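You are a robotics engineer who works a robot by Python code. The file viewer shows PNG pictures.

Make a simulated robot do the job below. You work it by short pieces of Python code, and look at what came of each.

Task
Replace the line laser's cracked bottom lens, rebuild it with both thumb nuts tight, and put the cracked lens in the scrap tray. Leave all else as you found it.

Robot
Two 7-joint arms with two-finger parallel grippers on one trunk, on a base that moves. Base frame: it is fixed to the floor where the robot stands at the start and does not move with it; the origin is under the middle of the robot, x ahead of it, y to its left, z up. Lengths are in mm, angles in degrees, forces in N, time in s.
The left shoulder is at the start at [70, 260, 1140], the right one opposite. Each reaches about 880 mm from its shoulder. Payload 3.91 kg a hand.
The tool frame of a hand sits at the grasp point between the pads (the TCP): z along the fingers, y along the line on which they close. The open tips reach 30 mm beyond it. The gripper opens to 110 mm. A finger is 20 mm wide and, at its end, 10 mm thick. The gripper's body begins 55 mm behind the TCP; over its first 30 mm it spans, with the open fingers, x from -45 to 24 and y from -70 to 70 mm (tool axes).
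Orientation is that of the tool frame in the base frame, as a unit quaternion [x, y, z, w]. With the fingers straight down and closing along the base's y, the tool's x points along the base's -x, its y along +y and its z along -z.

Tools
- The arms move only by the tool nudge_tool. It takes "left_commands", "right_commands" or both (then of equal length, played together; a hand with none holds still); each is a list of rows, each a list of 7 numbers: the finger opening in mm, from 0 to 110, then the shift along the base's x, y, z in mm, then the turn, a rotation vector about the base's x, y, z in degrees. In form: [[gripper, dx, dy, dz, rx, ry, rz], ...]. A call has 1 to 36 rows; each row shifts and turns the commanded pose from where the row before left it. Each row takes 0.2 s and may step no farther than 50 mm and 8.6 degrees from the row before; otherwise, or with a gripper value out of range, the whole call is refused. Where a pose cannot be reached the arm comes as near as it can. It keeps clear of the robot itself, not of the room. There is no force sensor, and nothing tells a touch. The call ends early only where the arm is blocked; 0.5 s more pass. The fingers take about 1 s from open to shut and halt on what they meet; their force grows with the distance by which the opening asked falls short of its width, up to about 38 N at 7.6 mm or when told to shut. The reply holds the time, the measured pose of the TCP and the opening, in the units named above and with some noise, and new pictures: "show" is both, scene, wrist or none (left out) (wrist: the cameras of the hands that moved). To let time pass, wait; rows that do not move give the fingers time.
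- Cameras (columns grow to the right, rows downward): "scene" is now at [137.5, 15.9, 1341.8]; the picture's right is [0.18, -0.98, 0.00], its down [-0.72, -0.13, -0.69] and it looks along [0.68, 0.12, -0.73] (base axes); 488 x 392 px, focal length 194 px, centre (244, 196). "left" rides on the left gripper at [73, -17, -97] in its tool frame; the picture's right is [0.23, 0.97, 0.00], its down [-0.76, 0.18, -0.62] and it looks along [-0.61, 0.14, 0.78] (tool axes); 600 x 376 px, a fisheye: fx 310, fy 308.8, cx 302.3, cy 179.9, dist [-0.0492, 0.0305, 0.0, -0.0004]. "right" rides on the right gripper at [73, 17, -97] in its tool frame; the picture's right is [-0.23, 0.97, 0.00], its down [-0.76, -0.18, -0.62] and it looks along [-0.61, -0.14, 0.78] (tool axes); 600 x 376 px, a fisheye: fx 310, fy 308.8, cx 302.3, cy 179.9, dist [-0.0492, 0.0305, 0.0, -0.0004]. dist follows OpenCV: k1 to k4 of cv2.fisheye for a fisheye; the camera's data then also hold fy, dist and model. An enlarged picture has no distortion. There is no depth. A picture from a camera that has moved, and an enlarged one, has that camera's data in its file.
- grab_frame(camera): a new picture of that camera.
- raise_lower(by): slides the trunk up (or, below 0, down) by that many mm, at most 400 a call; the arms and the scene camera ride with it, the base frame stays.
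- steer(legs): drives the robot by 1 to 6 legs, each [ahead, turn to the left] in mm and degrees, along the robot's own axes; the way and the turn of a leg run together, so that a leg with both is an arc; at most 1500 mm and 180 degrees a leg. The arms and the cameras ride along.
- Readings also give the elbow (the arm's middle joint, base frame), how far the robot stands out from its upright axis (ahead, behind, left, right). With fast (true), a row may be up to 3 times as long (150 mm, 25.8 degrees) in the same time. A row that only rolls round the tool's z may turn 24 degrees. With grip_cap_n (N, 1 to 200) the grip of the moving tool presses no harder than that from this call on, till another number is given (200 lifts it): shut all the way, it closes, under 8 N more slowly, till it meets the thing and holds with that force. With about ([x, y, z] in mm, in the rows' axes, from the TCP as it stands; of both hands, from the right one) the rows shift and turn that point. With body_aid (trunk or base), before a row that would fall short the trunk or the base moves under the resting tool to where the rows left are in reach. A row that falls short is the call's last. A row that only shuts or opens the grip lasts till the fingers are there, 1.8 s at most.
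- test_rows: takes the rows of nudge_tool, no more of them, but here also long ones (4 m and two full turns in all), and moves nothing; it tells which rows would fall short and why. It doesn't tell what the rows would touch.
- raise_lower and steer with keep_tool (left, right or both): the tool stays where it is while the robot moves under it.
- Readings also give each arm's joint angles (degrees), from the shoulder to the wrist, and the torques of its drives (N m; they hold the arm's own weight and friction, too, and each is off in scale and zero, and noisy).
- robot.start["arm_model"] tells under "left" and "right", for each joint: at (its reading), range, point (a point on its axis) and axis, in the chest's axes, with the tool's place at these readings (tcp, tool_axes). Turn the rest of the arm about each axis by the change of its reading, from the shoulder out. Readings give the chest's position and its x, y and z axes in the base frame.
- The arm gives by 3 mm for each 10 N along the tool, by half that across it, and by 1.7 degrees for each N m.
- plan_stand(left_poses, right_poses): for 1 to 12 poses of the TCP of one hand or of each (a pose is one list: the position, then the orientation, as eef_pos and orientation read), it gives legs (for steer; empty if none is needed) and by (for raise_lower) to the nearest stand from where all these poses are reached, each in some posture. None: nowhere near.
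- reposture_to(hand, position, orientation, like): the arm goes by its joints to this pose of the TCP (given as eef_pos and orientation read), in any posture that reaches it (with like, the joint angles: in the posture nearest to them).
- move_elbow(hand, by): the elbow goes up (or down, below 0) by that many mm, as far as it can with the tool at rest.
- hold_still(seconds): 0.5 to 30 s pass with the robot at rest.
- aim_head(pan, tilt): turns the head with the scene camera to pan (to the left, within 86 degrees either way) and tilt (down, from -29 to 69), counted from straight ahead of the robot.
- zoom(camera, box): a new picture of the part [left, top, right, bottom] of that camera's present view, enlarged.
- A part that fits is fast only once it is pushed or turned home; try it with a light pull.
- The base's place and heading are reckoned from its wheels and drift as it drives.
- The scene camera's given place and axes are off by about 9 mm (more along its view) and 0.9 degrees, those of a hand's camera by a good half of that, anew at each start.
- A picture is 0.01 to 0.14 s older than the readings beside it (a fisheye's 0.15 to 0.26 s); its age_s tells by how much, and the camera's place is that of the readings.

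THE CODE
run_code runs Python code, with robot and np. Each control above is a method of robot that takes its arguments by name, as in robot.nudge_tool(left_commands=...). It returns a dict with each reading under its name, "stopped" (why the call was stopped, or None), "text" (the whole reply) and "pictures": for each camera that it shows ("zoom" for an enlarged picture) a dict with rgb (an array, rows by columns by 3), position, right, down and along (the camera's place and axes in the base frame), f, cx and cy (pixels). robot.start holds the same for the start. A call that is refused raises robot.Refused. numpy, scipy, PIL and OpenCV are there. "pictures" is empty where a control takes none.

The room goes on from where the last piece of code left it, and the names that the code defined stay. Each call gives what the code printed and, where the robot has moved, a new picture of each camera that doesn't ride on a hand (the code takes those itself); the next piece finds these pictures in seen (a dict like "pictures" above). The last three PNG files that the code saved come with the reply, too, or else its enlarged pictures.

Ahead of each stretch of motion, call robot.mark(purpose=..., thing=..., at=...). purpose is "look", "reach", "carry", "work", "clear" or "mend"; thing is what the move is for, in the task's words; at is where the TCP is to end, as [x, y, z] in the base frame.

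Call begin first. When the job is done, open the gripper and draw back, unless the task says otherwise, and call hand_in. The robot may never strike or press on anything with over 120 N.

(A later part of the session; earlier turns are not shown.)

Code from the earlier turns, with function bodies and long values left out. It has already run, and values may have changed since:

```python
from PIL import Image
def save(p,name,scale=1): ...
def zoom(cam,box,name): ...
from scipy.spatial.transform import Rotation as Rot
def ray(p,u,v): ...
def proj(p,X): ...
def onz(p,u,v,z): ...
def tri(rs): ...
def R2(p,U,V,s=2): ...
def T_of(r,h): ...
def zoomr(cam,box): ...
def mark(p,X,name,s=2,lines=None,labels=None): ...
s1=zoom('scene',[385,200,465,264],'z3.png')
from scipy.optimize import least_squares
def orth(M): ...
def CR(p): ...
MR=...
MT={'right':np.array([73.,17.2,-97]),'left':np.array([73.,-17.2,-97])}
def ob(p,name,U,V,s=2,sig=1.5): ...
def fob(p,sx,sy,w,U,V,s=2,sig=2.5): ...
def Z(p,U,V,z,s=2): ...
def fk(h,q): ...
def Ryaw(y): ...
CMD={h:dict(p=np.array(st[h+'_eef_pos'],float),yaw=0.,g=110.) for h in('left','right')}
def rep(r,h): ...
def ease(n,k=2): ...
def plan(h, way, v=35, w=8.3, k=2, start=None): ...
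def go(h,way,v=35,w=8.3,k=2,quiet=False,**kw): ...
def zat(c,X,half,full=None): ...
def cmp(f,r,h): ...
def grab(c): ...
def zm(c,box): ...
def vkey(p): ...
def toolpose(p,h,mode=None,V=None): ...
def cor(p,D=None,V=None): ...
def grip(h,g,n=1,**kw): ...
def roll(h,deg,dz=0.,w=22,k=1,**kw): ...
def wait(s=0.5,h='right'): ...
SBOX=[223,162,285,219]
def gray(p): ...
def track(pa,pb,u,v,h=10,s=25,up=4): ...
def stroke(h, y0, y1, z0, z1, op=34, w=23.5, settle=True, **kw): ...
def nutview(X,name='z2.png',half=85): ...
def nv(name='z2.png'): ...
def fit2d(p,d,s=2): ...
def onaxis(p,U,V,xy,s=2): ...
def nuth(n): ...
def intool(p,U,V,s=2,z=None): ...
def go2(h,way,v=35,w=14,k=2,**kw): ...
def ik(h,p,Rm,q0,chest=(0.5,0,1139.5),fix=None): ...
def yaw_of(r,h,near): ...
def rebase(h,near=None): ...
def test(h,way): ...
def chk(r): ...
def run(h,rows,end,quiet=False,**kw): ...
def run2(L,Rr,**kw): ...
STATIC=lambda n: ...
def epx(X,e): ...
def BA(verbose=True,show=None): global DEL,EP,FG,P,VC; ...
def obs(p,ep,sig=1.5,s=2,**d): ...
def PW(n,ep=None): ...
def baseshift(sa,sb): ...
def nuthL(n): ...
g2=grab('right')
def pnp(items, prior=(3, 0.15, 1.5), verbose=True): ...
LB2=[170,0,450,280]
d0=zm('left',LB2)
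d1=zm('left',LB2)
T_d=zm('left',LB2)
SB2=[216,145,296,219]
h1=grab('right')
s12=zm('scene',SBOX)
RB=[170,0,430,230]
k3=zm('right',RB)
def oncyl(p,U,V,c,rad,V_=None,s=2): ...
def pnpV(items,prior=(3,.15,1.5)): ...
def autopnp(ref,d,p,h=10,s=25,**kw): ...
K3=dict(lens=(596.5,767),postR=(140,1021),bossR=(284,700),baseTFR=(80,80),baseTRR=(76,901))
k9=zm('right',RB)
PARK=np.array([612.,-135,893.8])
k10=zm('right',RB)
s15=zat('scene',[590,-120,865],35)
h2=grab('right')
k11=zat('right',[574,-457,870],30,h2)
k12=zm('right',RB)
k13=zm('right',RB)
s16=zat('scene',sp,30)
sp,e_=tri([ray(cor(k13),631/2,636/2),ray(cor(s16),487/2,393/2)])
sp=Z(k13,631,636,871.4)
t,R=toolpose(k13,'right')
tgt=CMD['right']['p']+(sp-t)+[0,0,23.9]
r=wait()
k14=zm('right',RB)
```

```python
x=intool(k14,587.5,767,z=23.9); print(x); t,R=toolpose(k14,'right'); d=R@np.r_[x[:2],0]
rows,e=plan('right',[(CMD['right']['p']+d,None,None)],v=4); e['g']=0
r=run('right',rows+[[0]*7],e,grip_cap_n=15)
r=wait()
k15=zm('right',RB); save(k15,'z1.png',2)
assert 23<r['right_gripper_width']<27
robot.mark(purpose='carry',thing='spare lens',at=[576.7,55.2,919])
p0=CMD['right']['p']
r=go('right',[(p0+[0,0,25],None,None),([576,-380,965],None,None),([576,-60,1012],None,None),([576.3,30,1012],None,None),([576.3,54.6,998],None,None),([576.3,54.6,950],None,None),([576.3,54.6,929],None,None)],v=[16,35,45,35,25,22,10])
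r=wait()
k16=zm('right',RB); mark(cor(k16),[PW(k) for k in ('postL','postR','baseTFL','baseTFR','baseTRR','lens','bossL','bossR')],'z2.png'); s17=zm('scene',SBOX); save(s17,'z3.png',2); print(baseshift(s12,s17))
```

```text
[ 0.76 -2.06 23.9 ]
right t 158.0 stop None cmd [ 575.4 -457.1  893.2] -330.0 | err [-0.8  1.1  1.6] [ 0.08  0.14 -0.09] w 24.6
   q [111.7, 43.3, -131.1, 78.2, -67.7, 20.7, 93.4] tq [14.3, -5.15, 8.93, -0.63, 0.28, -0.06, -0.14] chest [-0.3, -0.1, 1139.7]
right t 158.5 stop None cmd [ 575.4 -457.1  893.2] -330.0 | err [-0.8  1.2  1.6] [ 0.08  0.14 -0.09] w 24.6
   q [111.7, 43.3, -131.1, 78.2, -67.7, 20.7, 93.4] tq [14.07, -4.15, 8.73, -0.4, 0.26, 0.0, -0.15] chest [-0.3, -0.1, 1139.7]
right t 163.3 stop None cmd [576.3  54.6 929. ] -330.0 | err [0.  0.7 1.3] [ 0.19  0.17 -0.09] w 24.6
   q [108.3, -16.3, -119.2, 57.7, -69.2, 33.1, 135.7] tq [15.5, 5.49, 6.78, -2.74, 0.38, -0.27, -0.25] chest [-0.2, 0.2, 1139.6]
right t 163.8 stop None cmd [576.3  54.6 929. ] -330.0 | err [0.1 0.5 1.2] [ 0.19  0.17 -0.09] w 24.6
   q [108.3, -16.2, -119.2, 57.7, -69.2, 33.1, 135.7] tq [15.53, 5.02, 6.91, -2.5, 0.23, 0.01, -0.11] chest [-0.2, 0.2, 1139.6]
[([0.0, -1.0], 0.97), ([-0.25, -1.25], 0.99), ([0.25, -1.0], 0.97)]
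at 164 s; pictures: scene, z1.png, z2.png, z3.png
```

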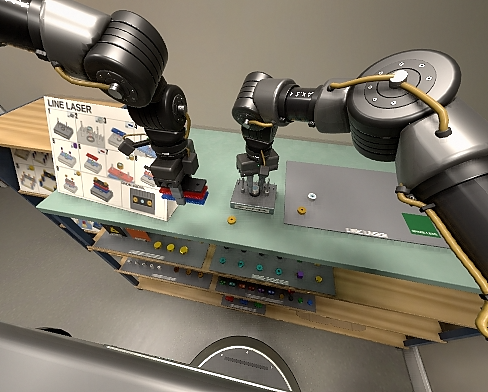

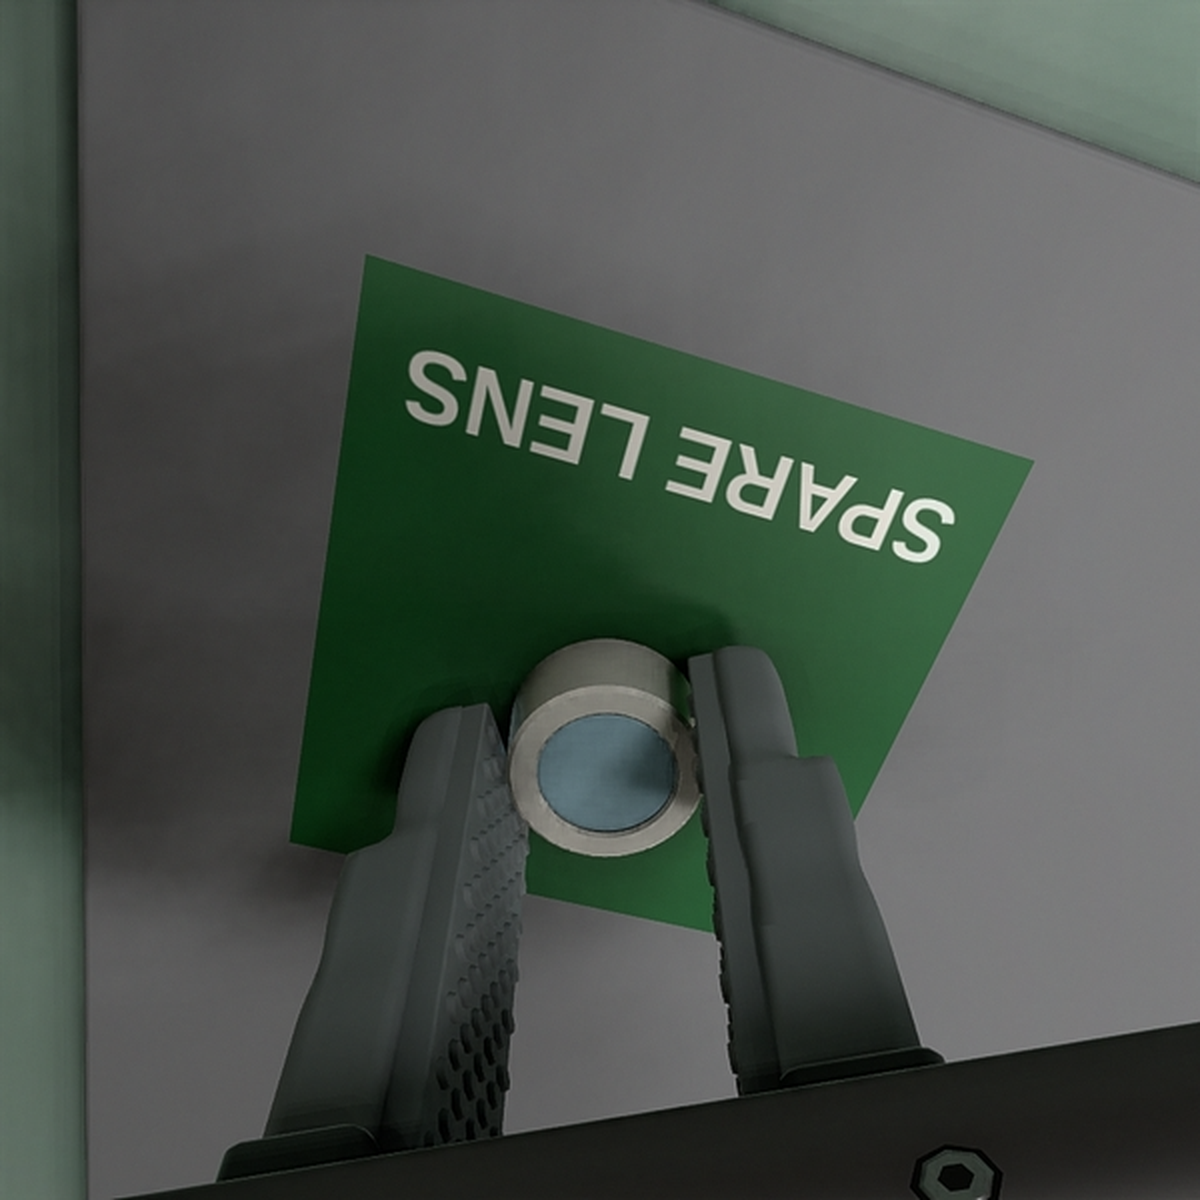

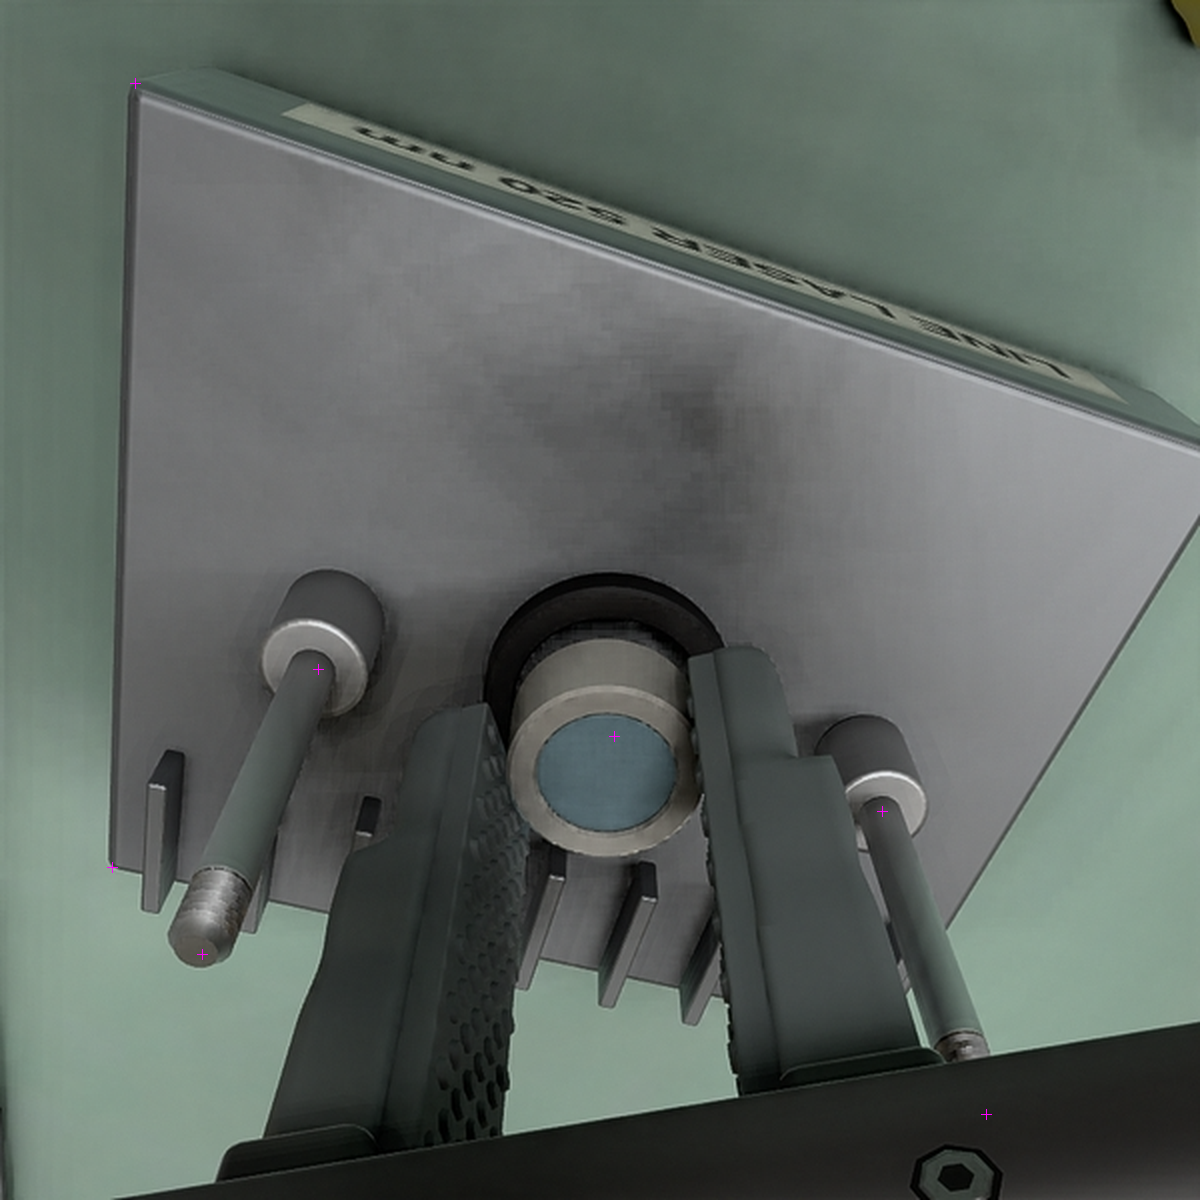

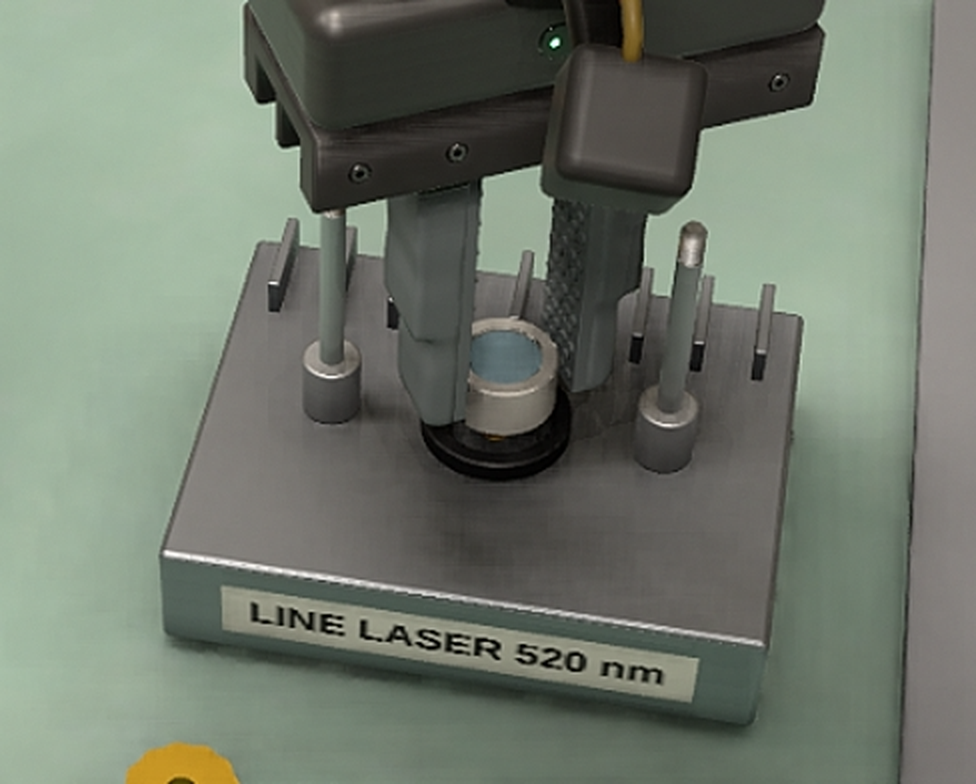

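```python
K9=dict(postR=(199,915),bossR=(314,646),baseTFR=(133,66),baseTRR=(111,847))
K3b={k:v for k,v in K3.items() if k!='lens'}
t,R=autopnp(k3,K3b,k16,s=45)
xl=intool(k16,607,772,z=23.4); print('lens in hand',xl,'cracked was',intool(k9,605,766,z=23.8))
Lw=t+R@xl; print('lens top world',Lw,'seat',PW('lens'),'diff',PW('lens')-Lw)
```

```text
corr [ 0.05  0.62  0.42  0.03  0.06 -0.14] res [-0.2  0.4 -0.  -0.4  0.1  0.1  0.3 -0.4] tcp [576.07  55.07 930.79] yaw [29.82  0.05  0.11]
lens in hand [-0.26  0.28 23.4 ] cracked was [ 0.43  0.19 23.8 ]
lens top world [576.14  55.49 907.39] seat [576.61  56.16 896.66] diff [  0.47   0.67 -10.72]
at 164 s; pictures: none, as the robot has not moved
```

```python
r=go('right',[([576.8,55.3,927],None,None),([576.8,55.3,916.6],None,None)],v=[1.5,3.5],k=1)
r=wait()
k17=zm('right',RB); save(k17,'z2.png',2); s18=zm('scene',SBOX); save(s18,'z3.png',2); print(baseshift(s12,s18))
t,R=autopnp(k3,K3b,k17,s=30)
print('lens in hand shift',track(k16,k17,303,386,44,10)); Lw=t+R@xl; print('lens top world',Lw,'diff',PW('lens')-Lw)
```

```text
right t 165.0 stop None cmd [576.8  55.3 916.6] -330.0 | err [0.3 0.3 4.8] [ 0.08  0.14 -0.09] w 24.6
   q [107.1, -16.5, -119.6, 57.1, -68.7, 32.3, 135.6] tq [14.93, 5.31, 6.6, -2.07, 0.34, -0.27, -0.2] chest [-0.3, 0.3, 1139.6]
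right t 165.5 stop None cmd [576.8  55.3 916.6] -330.0 | err [0.4 0.3 4.8] [ 0.08  0.14 -0.09] w 24.6
   q [107.0, -16.5, -119.6, 57.0, -68.7, 32.3, 135.5] tq [14.66, 4.92, 6.78, -1.62, 0.37, -0.14, -0.09] chest [-0.7, 0.1, 1139.6]
[([0.0, -1.25], 0.94), ([-0.25, -1.5], 0.98), ([0.0, -1.25], 0.94)]
corr [-0.17 -0.22 -0.79  0.04  0.01 -0.04] res [-0.2  0.1 -0.1 -0.1  0.1  0.   0.3 -0.1] tcp [576.94  55.66 919.82] yaw [29.87  0.09  0.14]
lens in hand shift (array([0., 0.]), 0.95)
lens top world [576.99  56.09 896.43] diff [-0.38  0.07  0.24]
at 166 s; pictures: scene, z2.png, z3.png
```

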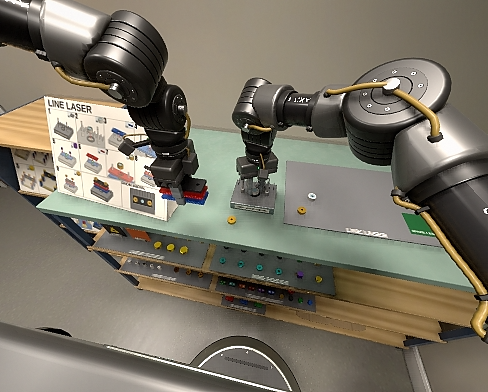

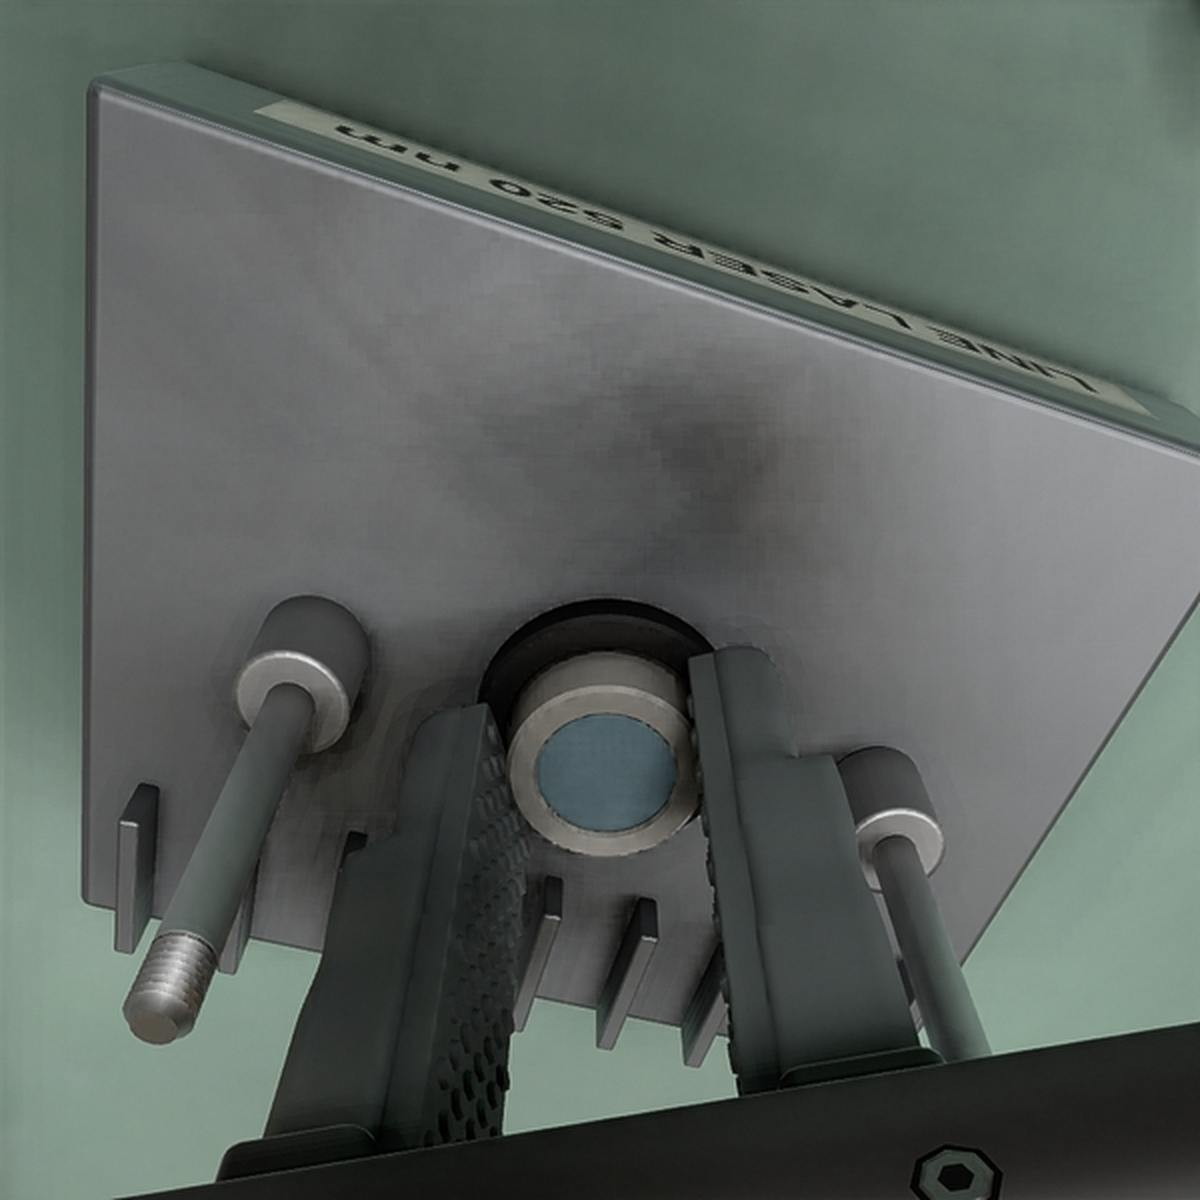

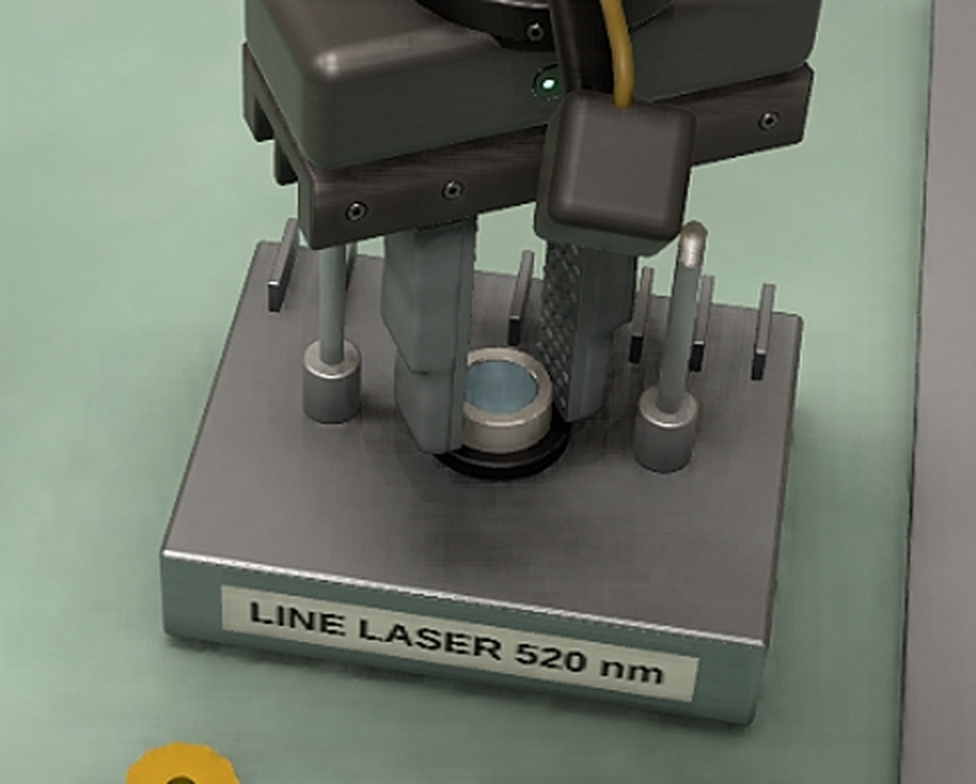

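```python
def fakecam(h,pos,yaw,like):
    R=Ryaw(yaw).as_matrix(); C=R@MR[h]; q=dict(like); q.pop('rd',None); q['position']=np.array(pos)+R@MT[h]; q['right'],q['down'],q['along']=C.T; return cor(q)
for pos,yw in (([545,-190,1015],-330),([545,-190,960],-330),([545,-190,960],-345),([545,-190,940],-355),([560,-200,950],-355),([545,-190,960],-180),([545,-190,960],-195),([545,-190,940],-165)):
    q=fakecam('right',pos,yw,h1); print(pos,yw,proj(q,[[577,16,954],[577,96,954],[577,16,975],[557,3,960],[597,3,960]]).round(0).tolist(),q['position'].round(0))
```

```text
[545, -190, 1015] -330 [[507.0, 208.0], [548.0, 220.0], [517.0, 224.0], [514.0, 194.0], [488.0, 225.0]] [ 470. -213. 1118.]
[545, -190, 960] -330 [[533.0, 254.0], [572.0, 259.0], [544.0, 274.0], [545.0, 242.0], [512.0, 274.0]] [ 470. -213. 1063.]
[545, -190, 960] -345 [[577.0, 207.0], [623.0, 204.0], [592.0, 227.0], [586.0, 192.0], [559.0, 232.0]] [ 466. -192. 1063.]
[545, -190, 940] -355 [[620.0, 187.0], [668.0, 174.0], [638.0, 209.0], [628.0, 171.0], [602.0, 218.0]] [ 467. -179. 1043.]
[560, -200, 950] -355 [[627.0, 158.0], [673.0, 150.0], [647.0, 178.0], [635.0, 140.0], [611.0, 189.0]] [ 482. -189. 1053.]
[545, -190, 960] -180 [[8.0, 189.0], [-25.0, 204.0], [-8.0, 209.0], [27.0, 212.0], [-6.0, 169.0]] [ 622. -208. 1063.]
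[545, -190, 960] -195 [[50.0, 240.0], [26.0, 259.0], [39.0, 261.0], [71.0, 258.0], [33.0, 225.0]] [ 614. -227. 1063.]
[545, -190, 940] -165 [[-46.0, 141.0], [-86.0, 147.0], [-70.0, 162.0], [-29.0, 174.0], [-59.0, 115.0]] [ 624. -188. 1043.]
at 166 s; pictures: none, as the robot has not moved
```

```python
robot.mark(purpose='clear',thing='spare lens',at=[545,-190,968])
rows,e=plan('right',[([576.8,55.3,918.8],None,None)],v=4); e['g']=33
r=run('right',rows+[[33,0,0,0,0,0,0]],e)
r=go('right',[([576.8,55.3,935],None,None),([576.8,55.0,995],None,None),([574,25,1008],None,36),([555,-110,1000],-334,38),([545,-190,968],-336,38)],v=[12,28,30,42,35])
s19=zm('scene',SBOX); save(s19,'z1.png',2); print(baseshift(s12,s19))
robot.mark(purpose='carry',thing='plate stack',at=[577,55.8,926])
r=go('left',[([560,75,1012],None,None),([577,55.8,1003],None,None),([577,55.8,986],None,None)],v=[20,12,7],k=3)
r=wait(h='left')
d3=zm('left',LB2); save(d3,'z2.png',2); s20=zm('scene',SB2); save(s20,'z3.png',2)
```

```text
right t 166.9 stop None cmd [576.8  55.3 918.8] -330.0 | err [0.8 1.3 3. ] [ 0.16  0.28 -0.09] w 32.9
   q [107.1, -16.6, -119.5, 56.9, -68.9, 32.5, 135.5] tq [15.16, 5.62, 6.49, -2.57, 0.29, 0.0, -0.1] chest [-0.3, 0.1, 1139.6]
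right t 170.0 stop None cmd [ 545. -190.  968.] -336.0 | err [-0.9 -0.4  1.3] [-0.11 -0.02  0.01] w 37.7
   q [116.7, 22.1, -116.5, 97.8, -71.0, 22.2, 139.7] tq [14.29, 0.1, 9.66, -0.7, 0.26, -0.17, -0.29] chest [0.3, -0.7, 1139.0]
[([0.5, -2.25], 0.95), ([-0.25, -2.25], 0.99), ([0.0, -2.25], 0.94)]
left t 173.9 stop None cmd [577.   55.8 986. ] 270.1 | err [0.3 0.8 2.3] [0.16 0.16 0.14] w 40.1
   q [119.4, -0.4, -123.5, 78.4, -62.9, 35.4, 78.9] tq [22.63, 4.09, 5.41, -4.3, 0.15, -0.02, -0.08] chest [-0.1, 0.3, 1139.6]
left t 174.4 stop None cmd [577.   55.8 986. ] 270.1 | err [0.4 0.8 2.3] [0.16 0.16 0.14] w 40.1
   q [119.4, -0.4, -123.5, 78.4, -62.9, 35.5, 78.9] tq [23.08, 3.27, 5.83, -4.61, 0.07, 0.02, -0.11] chest [0.0, 0.3, 1139.6]
at 174 s; pictures: scene, z1.png, z2.png, z3.png
```

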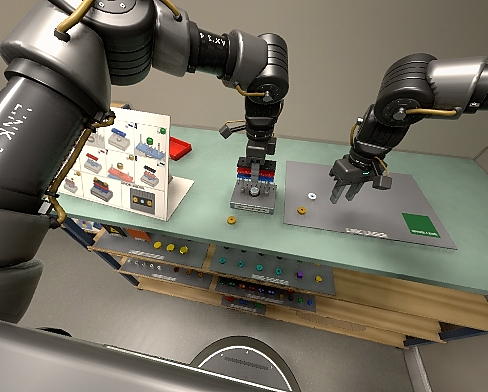

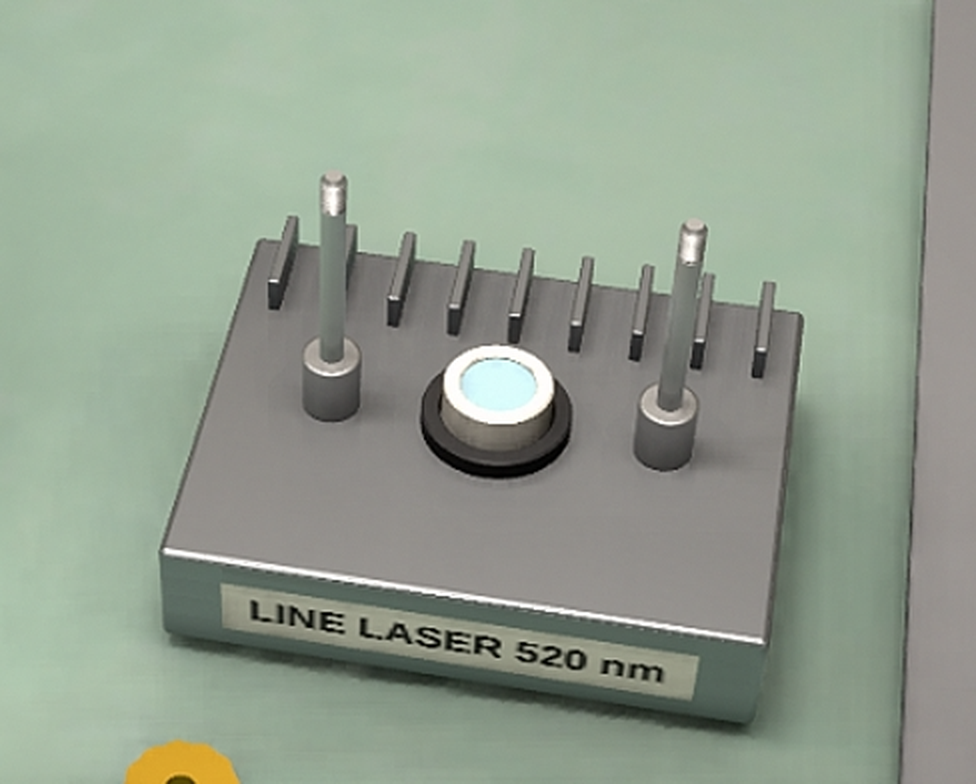

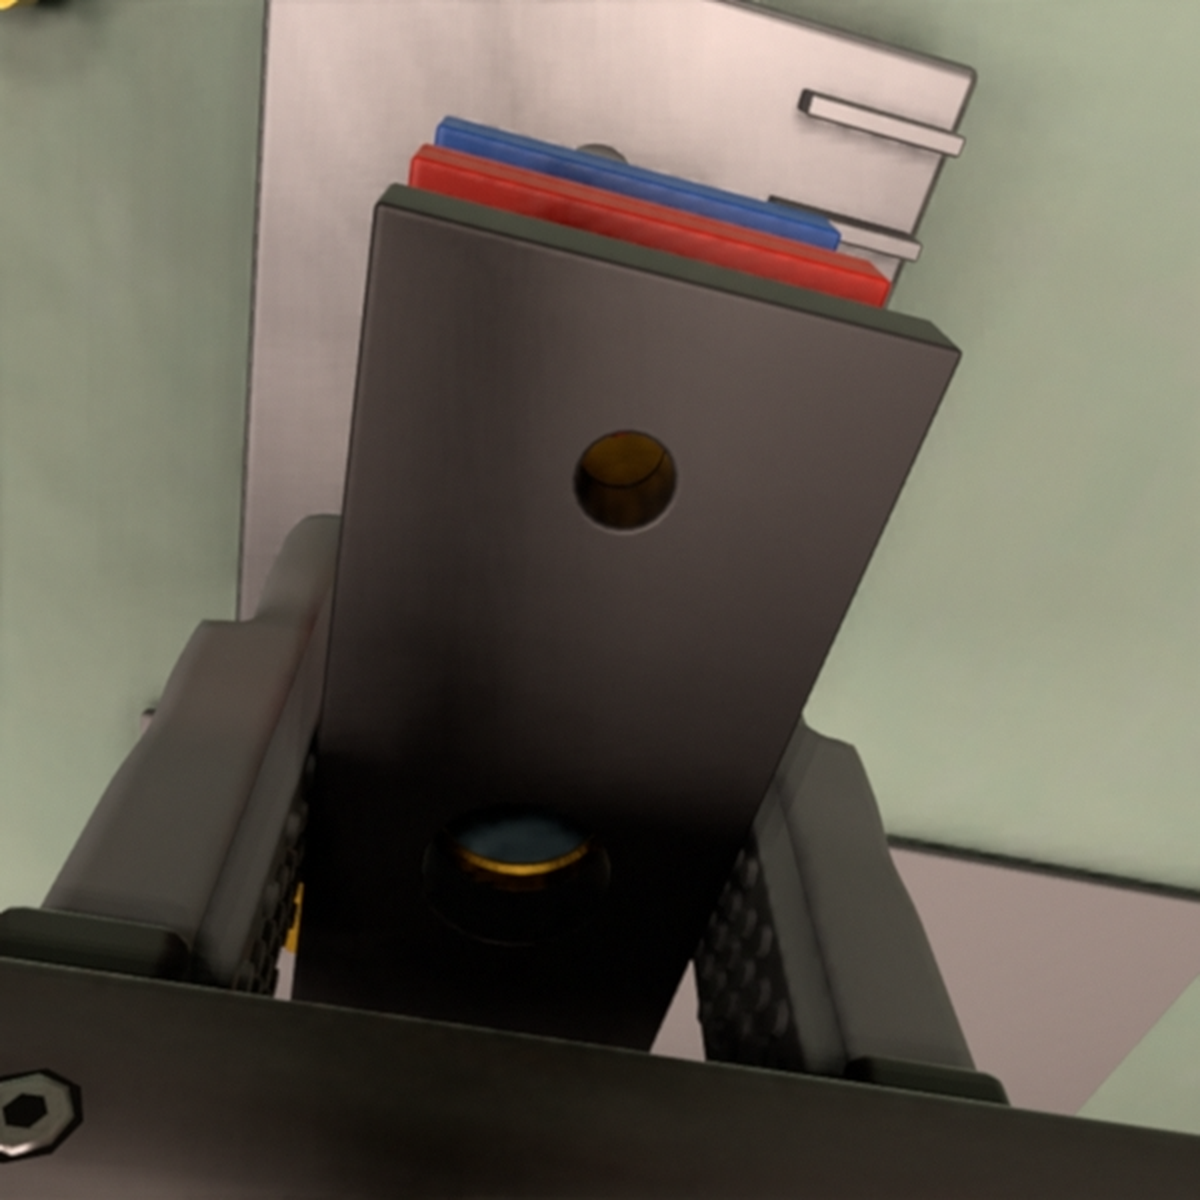

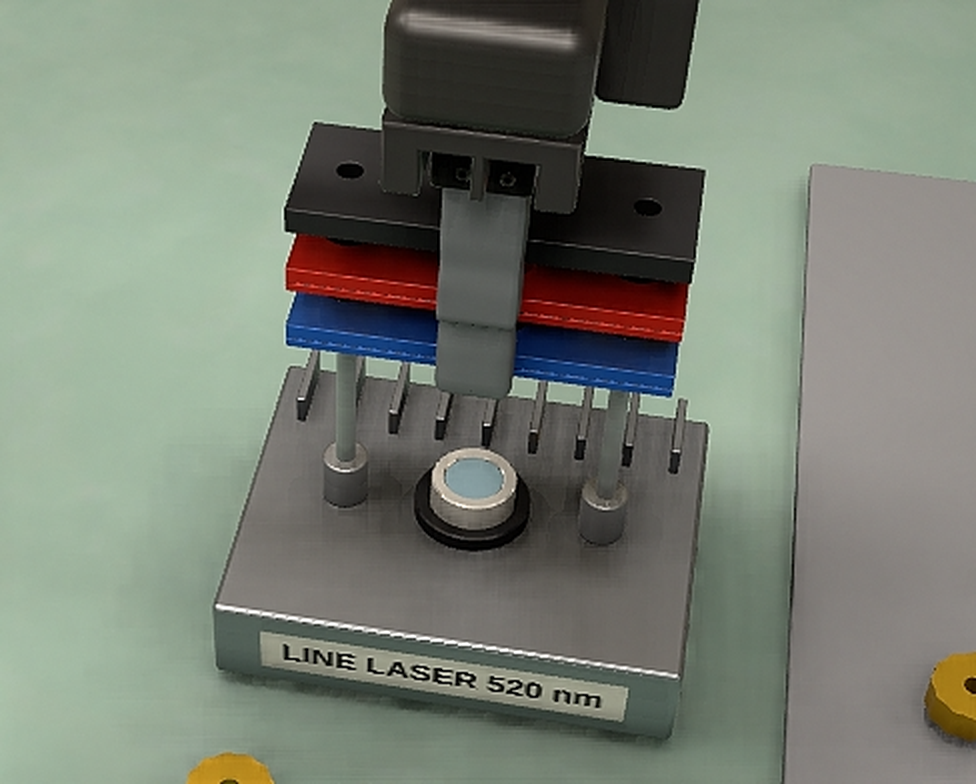

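```python
from scipy.ndimage import map_coordinates, gaussian_filter
def feat(p,sg=1.5):
    g=gray(p); g=np.log(g+20); return gaussian_filter(g,sg)-gaussian_filter(g,sg*4)
def align(ref,cur,regions,init=np.zeros(4),sgs=(3,1.2)):
    # regions: (u0,v0,u1,v1,z) in 2x pixels of ref; returns tool pose of cur minus that of ref, relative to the base
    Vr={vkey(ref):np.zeros(6)}; cr=cor(ref,None,Vr); X=[];uv=[]
    for u0,v0,u1,v1,z in regions:
        for U in np.arange(u0,u1,3):
            for V in np.arange(v0,v1,3):
                uv.append((U/2,V/2)); X.append(onz(cr,U/2,V/2,z))
    X=np.array(X);uv=np.array(uv); e=np.array(init,float)
    for sg in sgs:
        a=map_coordinates(feat(ref,sg),uv[:,::-1].T,order=1); B=feat(cur,sg)
        def f(e):
            q=proj(cor(cur,None,{vkey(cur):np.r_[e[:3],0,0,e[3]]}),X); b=map_coordinates(B,q[:,::-1].T,order=1,mode='nearest')
            return (a/a.std()-b/b.std())
        s=least_squares(f,e,diff_step=None,x_scale=1,jac=lambda e:np.stack([(f(e+d)-f(e-d))/.1 for d in np.eye(4)*.05],1)); e=s.x
    h=ref['cam']; t0,Ra=toolpose(ref,h,None,Vr); t1,Rb=toolpose(cur,h,None,{vkey(cur):np.r_[e[:3],0,0,e[3]]})
    return t1-t0,Rot.from_matrix(Rb@Ra.T).as_rotvec(degrees=True),round(float(np.mean(s.fun**2)),3)
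REG_T=[(225,20,270,300,882.3),(210,300,255,590,882.3),(780,12,900,55,882.3),(900,35,1015,110,882.3),(830,95,990,165,893),(870,225,945,275,893)]
for nm,p in (('now',d3),('seated',d0),('+10',d1)): print(nm,align(T_d,p,REG_T))
print('stack in hand',track(T_d,d3,313,241,30,6),track(T_d,d3,212,80,14,6))
h3=grab('right'); e3=zat('right',[577,40,965],48,h3); mark(cor(e3),[PW('postR'),PW('postL')],'z2.png')
```

```text
now (array([-0.12,  0.52,  9.53]), array([-0.13,  0.08,  0.03]), 0.026)
seated (array([  0.15,   0.58, -48.15]), array([-0.08,  0.02, -0.05]), 0.201)
+10 (array([ -0.17,   0.25, -38.88]), array([-0.11,  0.04,  0.02]), 0.139)
stack in hand (array([ 0.  , -0.25]), 0.94) (array([-0.25,  0.  ]), 1.0)
at 174 s; pictures: z2.png
```

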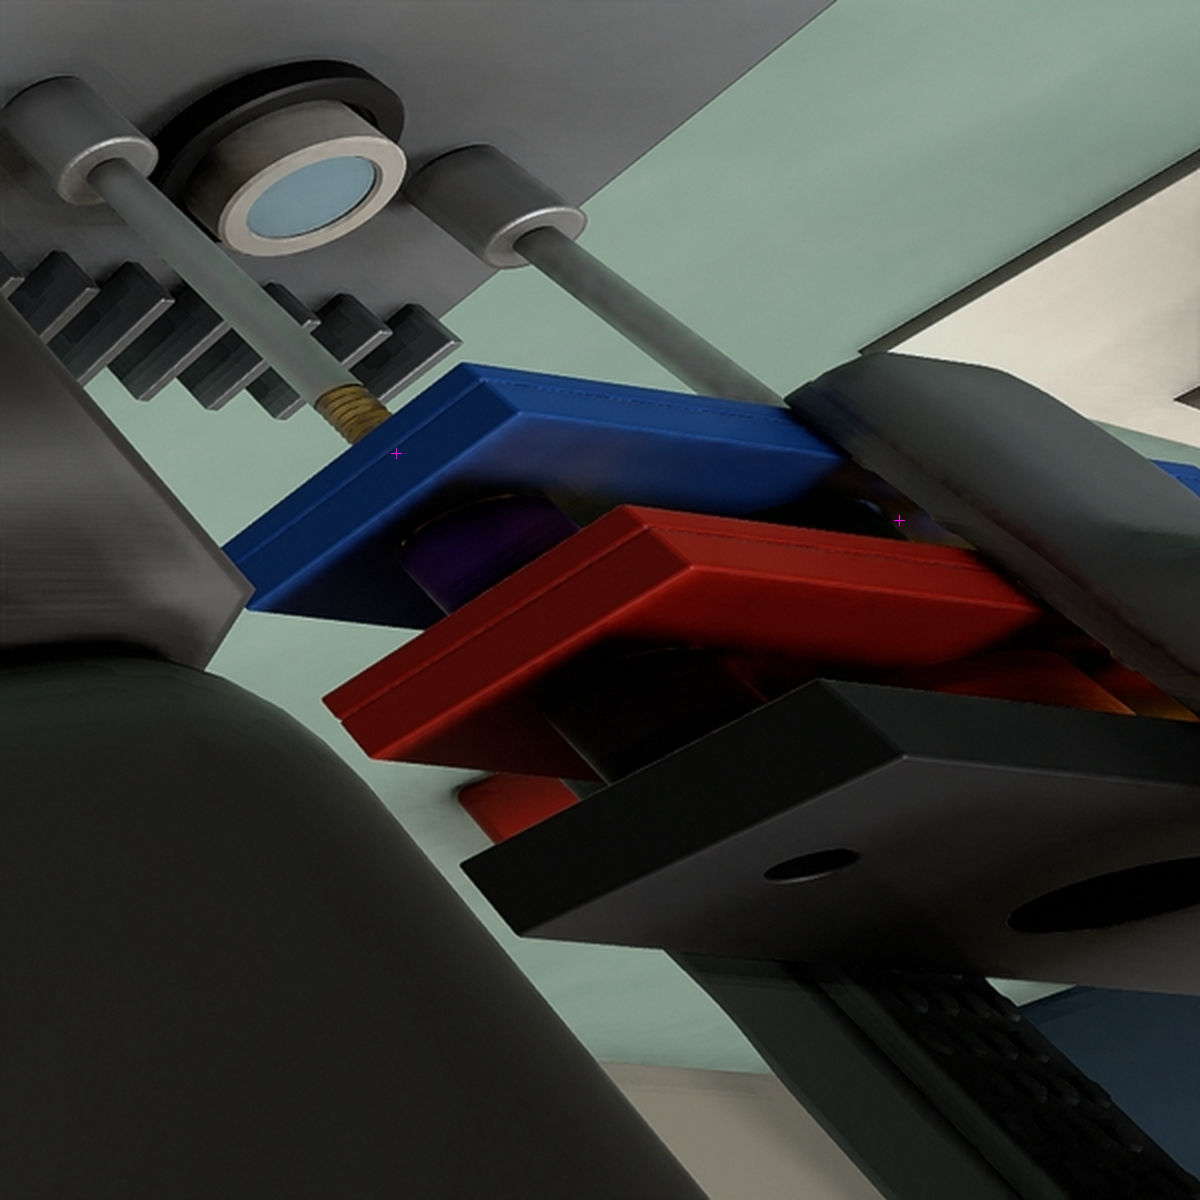

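```python
zb=906.3+57.7
A_=Z(e3,520,412,zb);B_=Z(e3,256,611,zb); print(A_,B_,np.linalg.norm(A_-B_))
ex=(B_-A_)/np.linalg.norm(B_-A_); ey=np.cross([0,0,1],ex); holeR=(A_+B_)/2+13.6*ey; print('hole',holeR)
for nm,(U,V) in dict(l1=(403,565),l2=(443,610),r1=(550,503),r2=(578,527)).items():
    o,d=ray(cor(e3),U/2,V/2); dd=d[:2]/np.linalg.norm(d[:2]); w=holeR[:2]-o[:2]; print(nm,'lateral distance to hole axis',round(dd[0]*w[1]-dd[1]*w[0],2))
X=Z(e3,465,502,zb); print('near rim',X,np.linalg.norm(X-holeR))
```

```text
[558.58   5.48 964.  ] [598.96   6.84 964.  ] 40.4000700413797
hole [578.31  19.75 964.  ]
l1 lateral distance to hole axis 8.44
l2 lateral distance to hole axis 8.68
r1 lateral distance to hole axis -7.32
r2 lateral distance to hole axis -7.44
near rim [574.05  13.86 964.  ] 7.277238691655539
at 174 s; pictures: none, as the robot has not moved
```

```python
r=go('left',[([577,55.7,968],None,None)],v=3.2)
r=wait(h='left')
d4=zm('left',LB2); print('pose',align(T_d,d4,REG_T)); print('stack in hand',track(T_d,d4,313,241,30,6),track(T_d,d4,212,80,14,6),track(T_d,d4,226,66,8,6))
s21=zm('scene',SB2); save(s21,'z3.png',2)
e4=zat('right',[577,40,955],48,h3); save(e4,'z2.png',2)
```

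```text
left t 176.1 stop None cmd [577.   55.7 968. ] 270.1 | err [-0.3  0.3  7.3] [0.08 0.08 0.14] w 40.1
   q [117.8, -0.4, -123.6, 78.4, -62.4, 33.9, 79.0] tq [17.85, 2.01, 4.21, -3.13, 0.29, -0.26, -0.06] chest [-0.5, -0.2, 1141.1]
left t 176.6 stop None cmd [577.   55.7 968. ] 270.1 | err [-0.3  0.3  7.3] [0.08 0.08 0.14] w 40.1
   q [117.8, -0.4, -123.6, 78.4, -62.4, 33.9, 79.0] tq [18.38, 2.29, 4.39, -2.98, 0.37, -0.06, -0.02] chest [-0.5, -0.2, 1140.9]
pose (array([ 0.39,  0.26, -3.23]), array([-0.1 , -0.1 , -0.01]), 0.021)
stack in hand (array([-0.25,  0.  ]), 0.98) (array([-0.25,  0.  ]), 1.0) (array([-0.25,  0.  ]), 0.99)
at 177 s; pictures: scene, z3.png, z2.png
```

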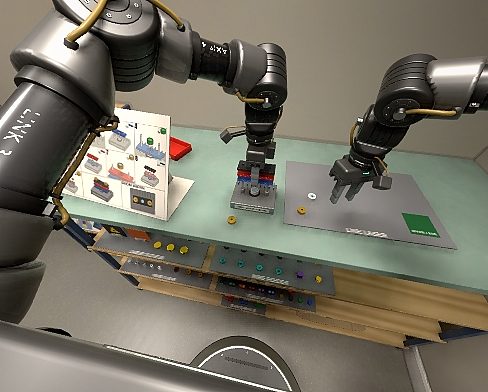

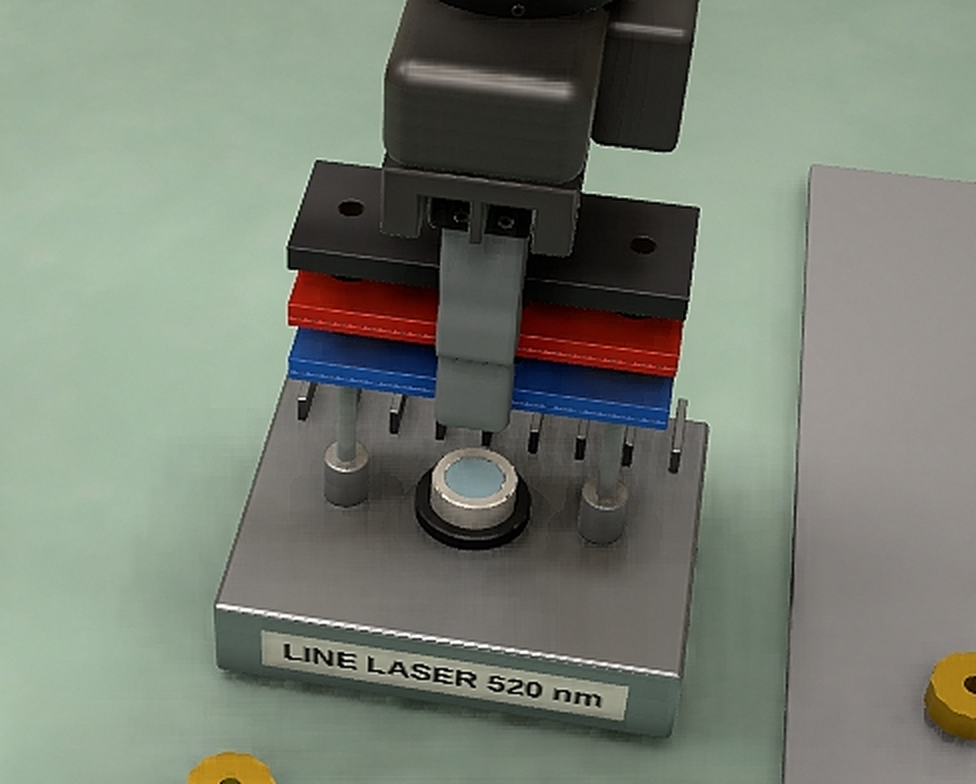

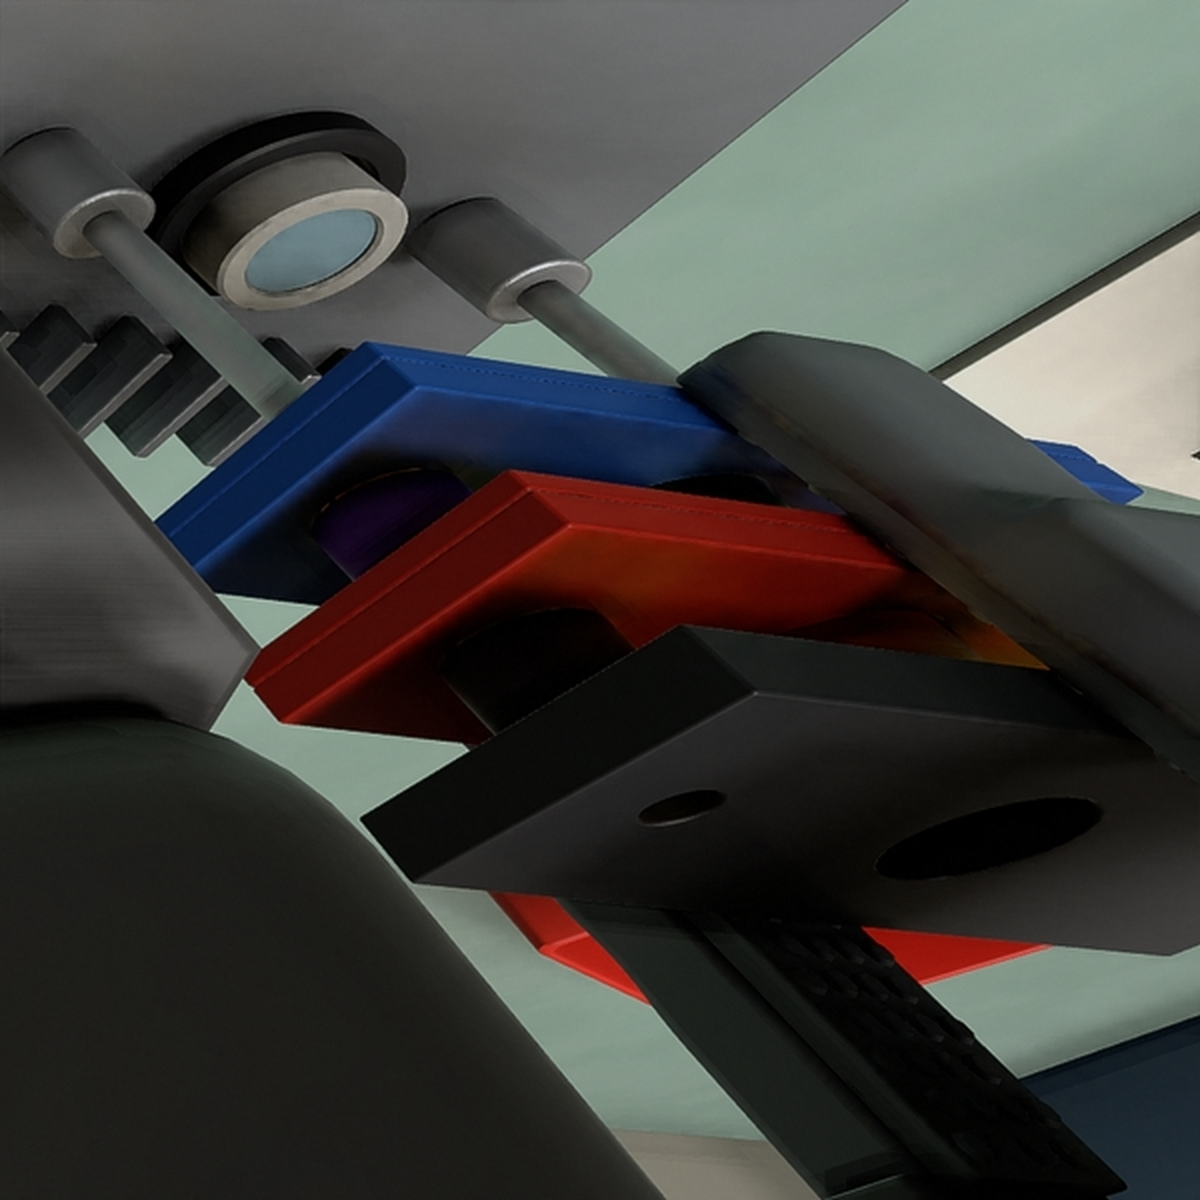

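```python
def bright(p,name,g=0.45,s=2):
    a=(255*(p['rgb']/255.)**g).astype(np.uint8); Image.fromarray(a).resize((int(a.shape[1]*s),int(a.shape[0]*s)),Image.LANCZOS).save(name)
print('blueTFR',tri([ray(cor(e4),415/2,387/2),ray(cor(s21),668/2,407/2)]),'blackTFR',tri([ray(cor(e4),757/2,692/2),ray(cor(s21),688/2,299/2)]))
e5=zat('right',[577,16,952],28,h3); bright(e5,'z1.png')
s22=zm('scene',[234,162,278,197]); bright(s22,'z2.png',.5)
d5=zm('left',[285,55,355,125]); bright(d5,'z3.png',.5,1.5)
```

```text
blueTFR (array([558.22,   2.06, 953.09]), [0.4, 0.4]) blackTFR (array([557.74,   1.57, 993.03]), [0.0, 0.0])
at 177 s; pictures: z1.png, z2.png, z3.png
```

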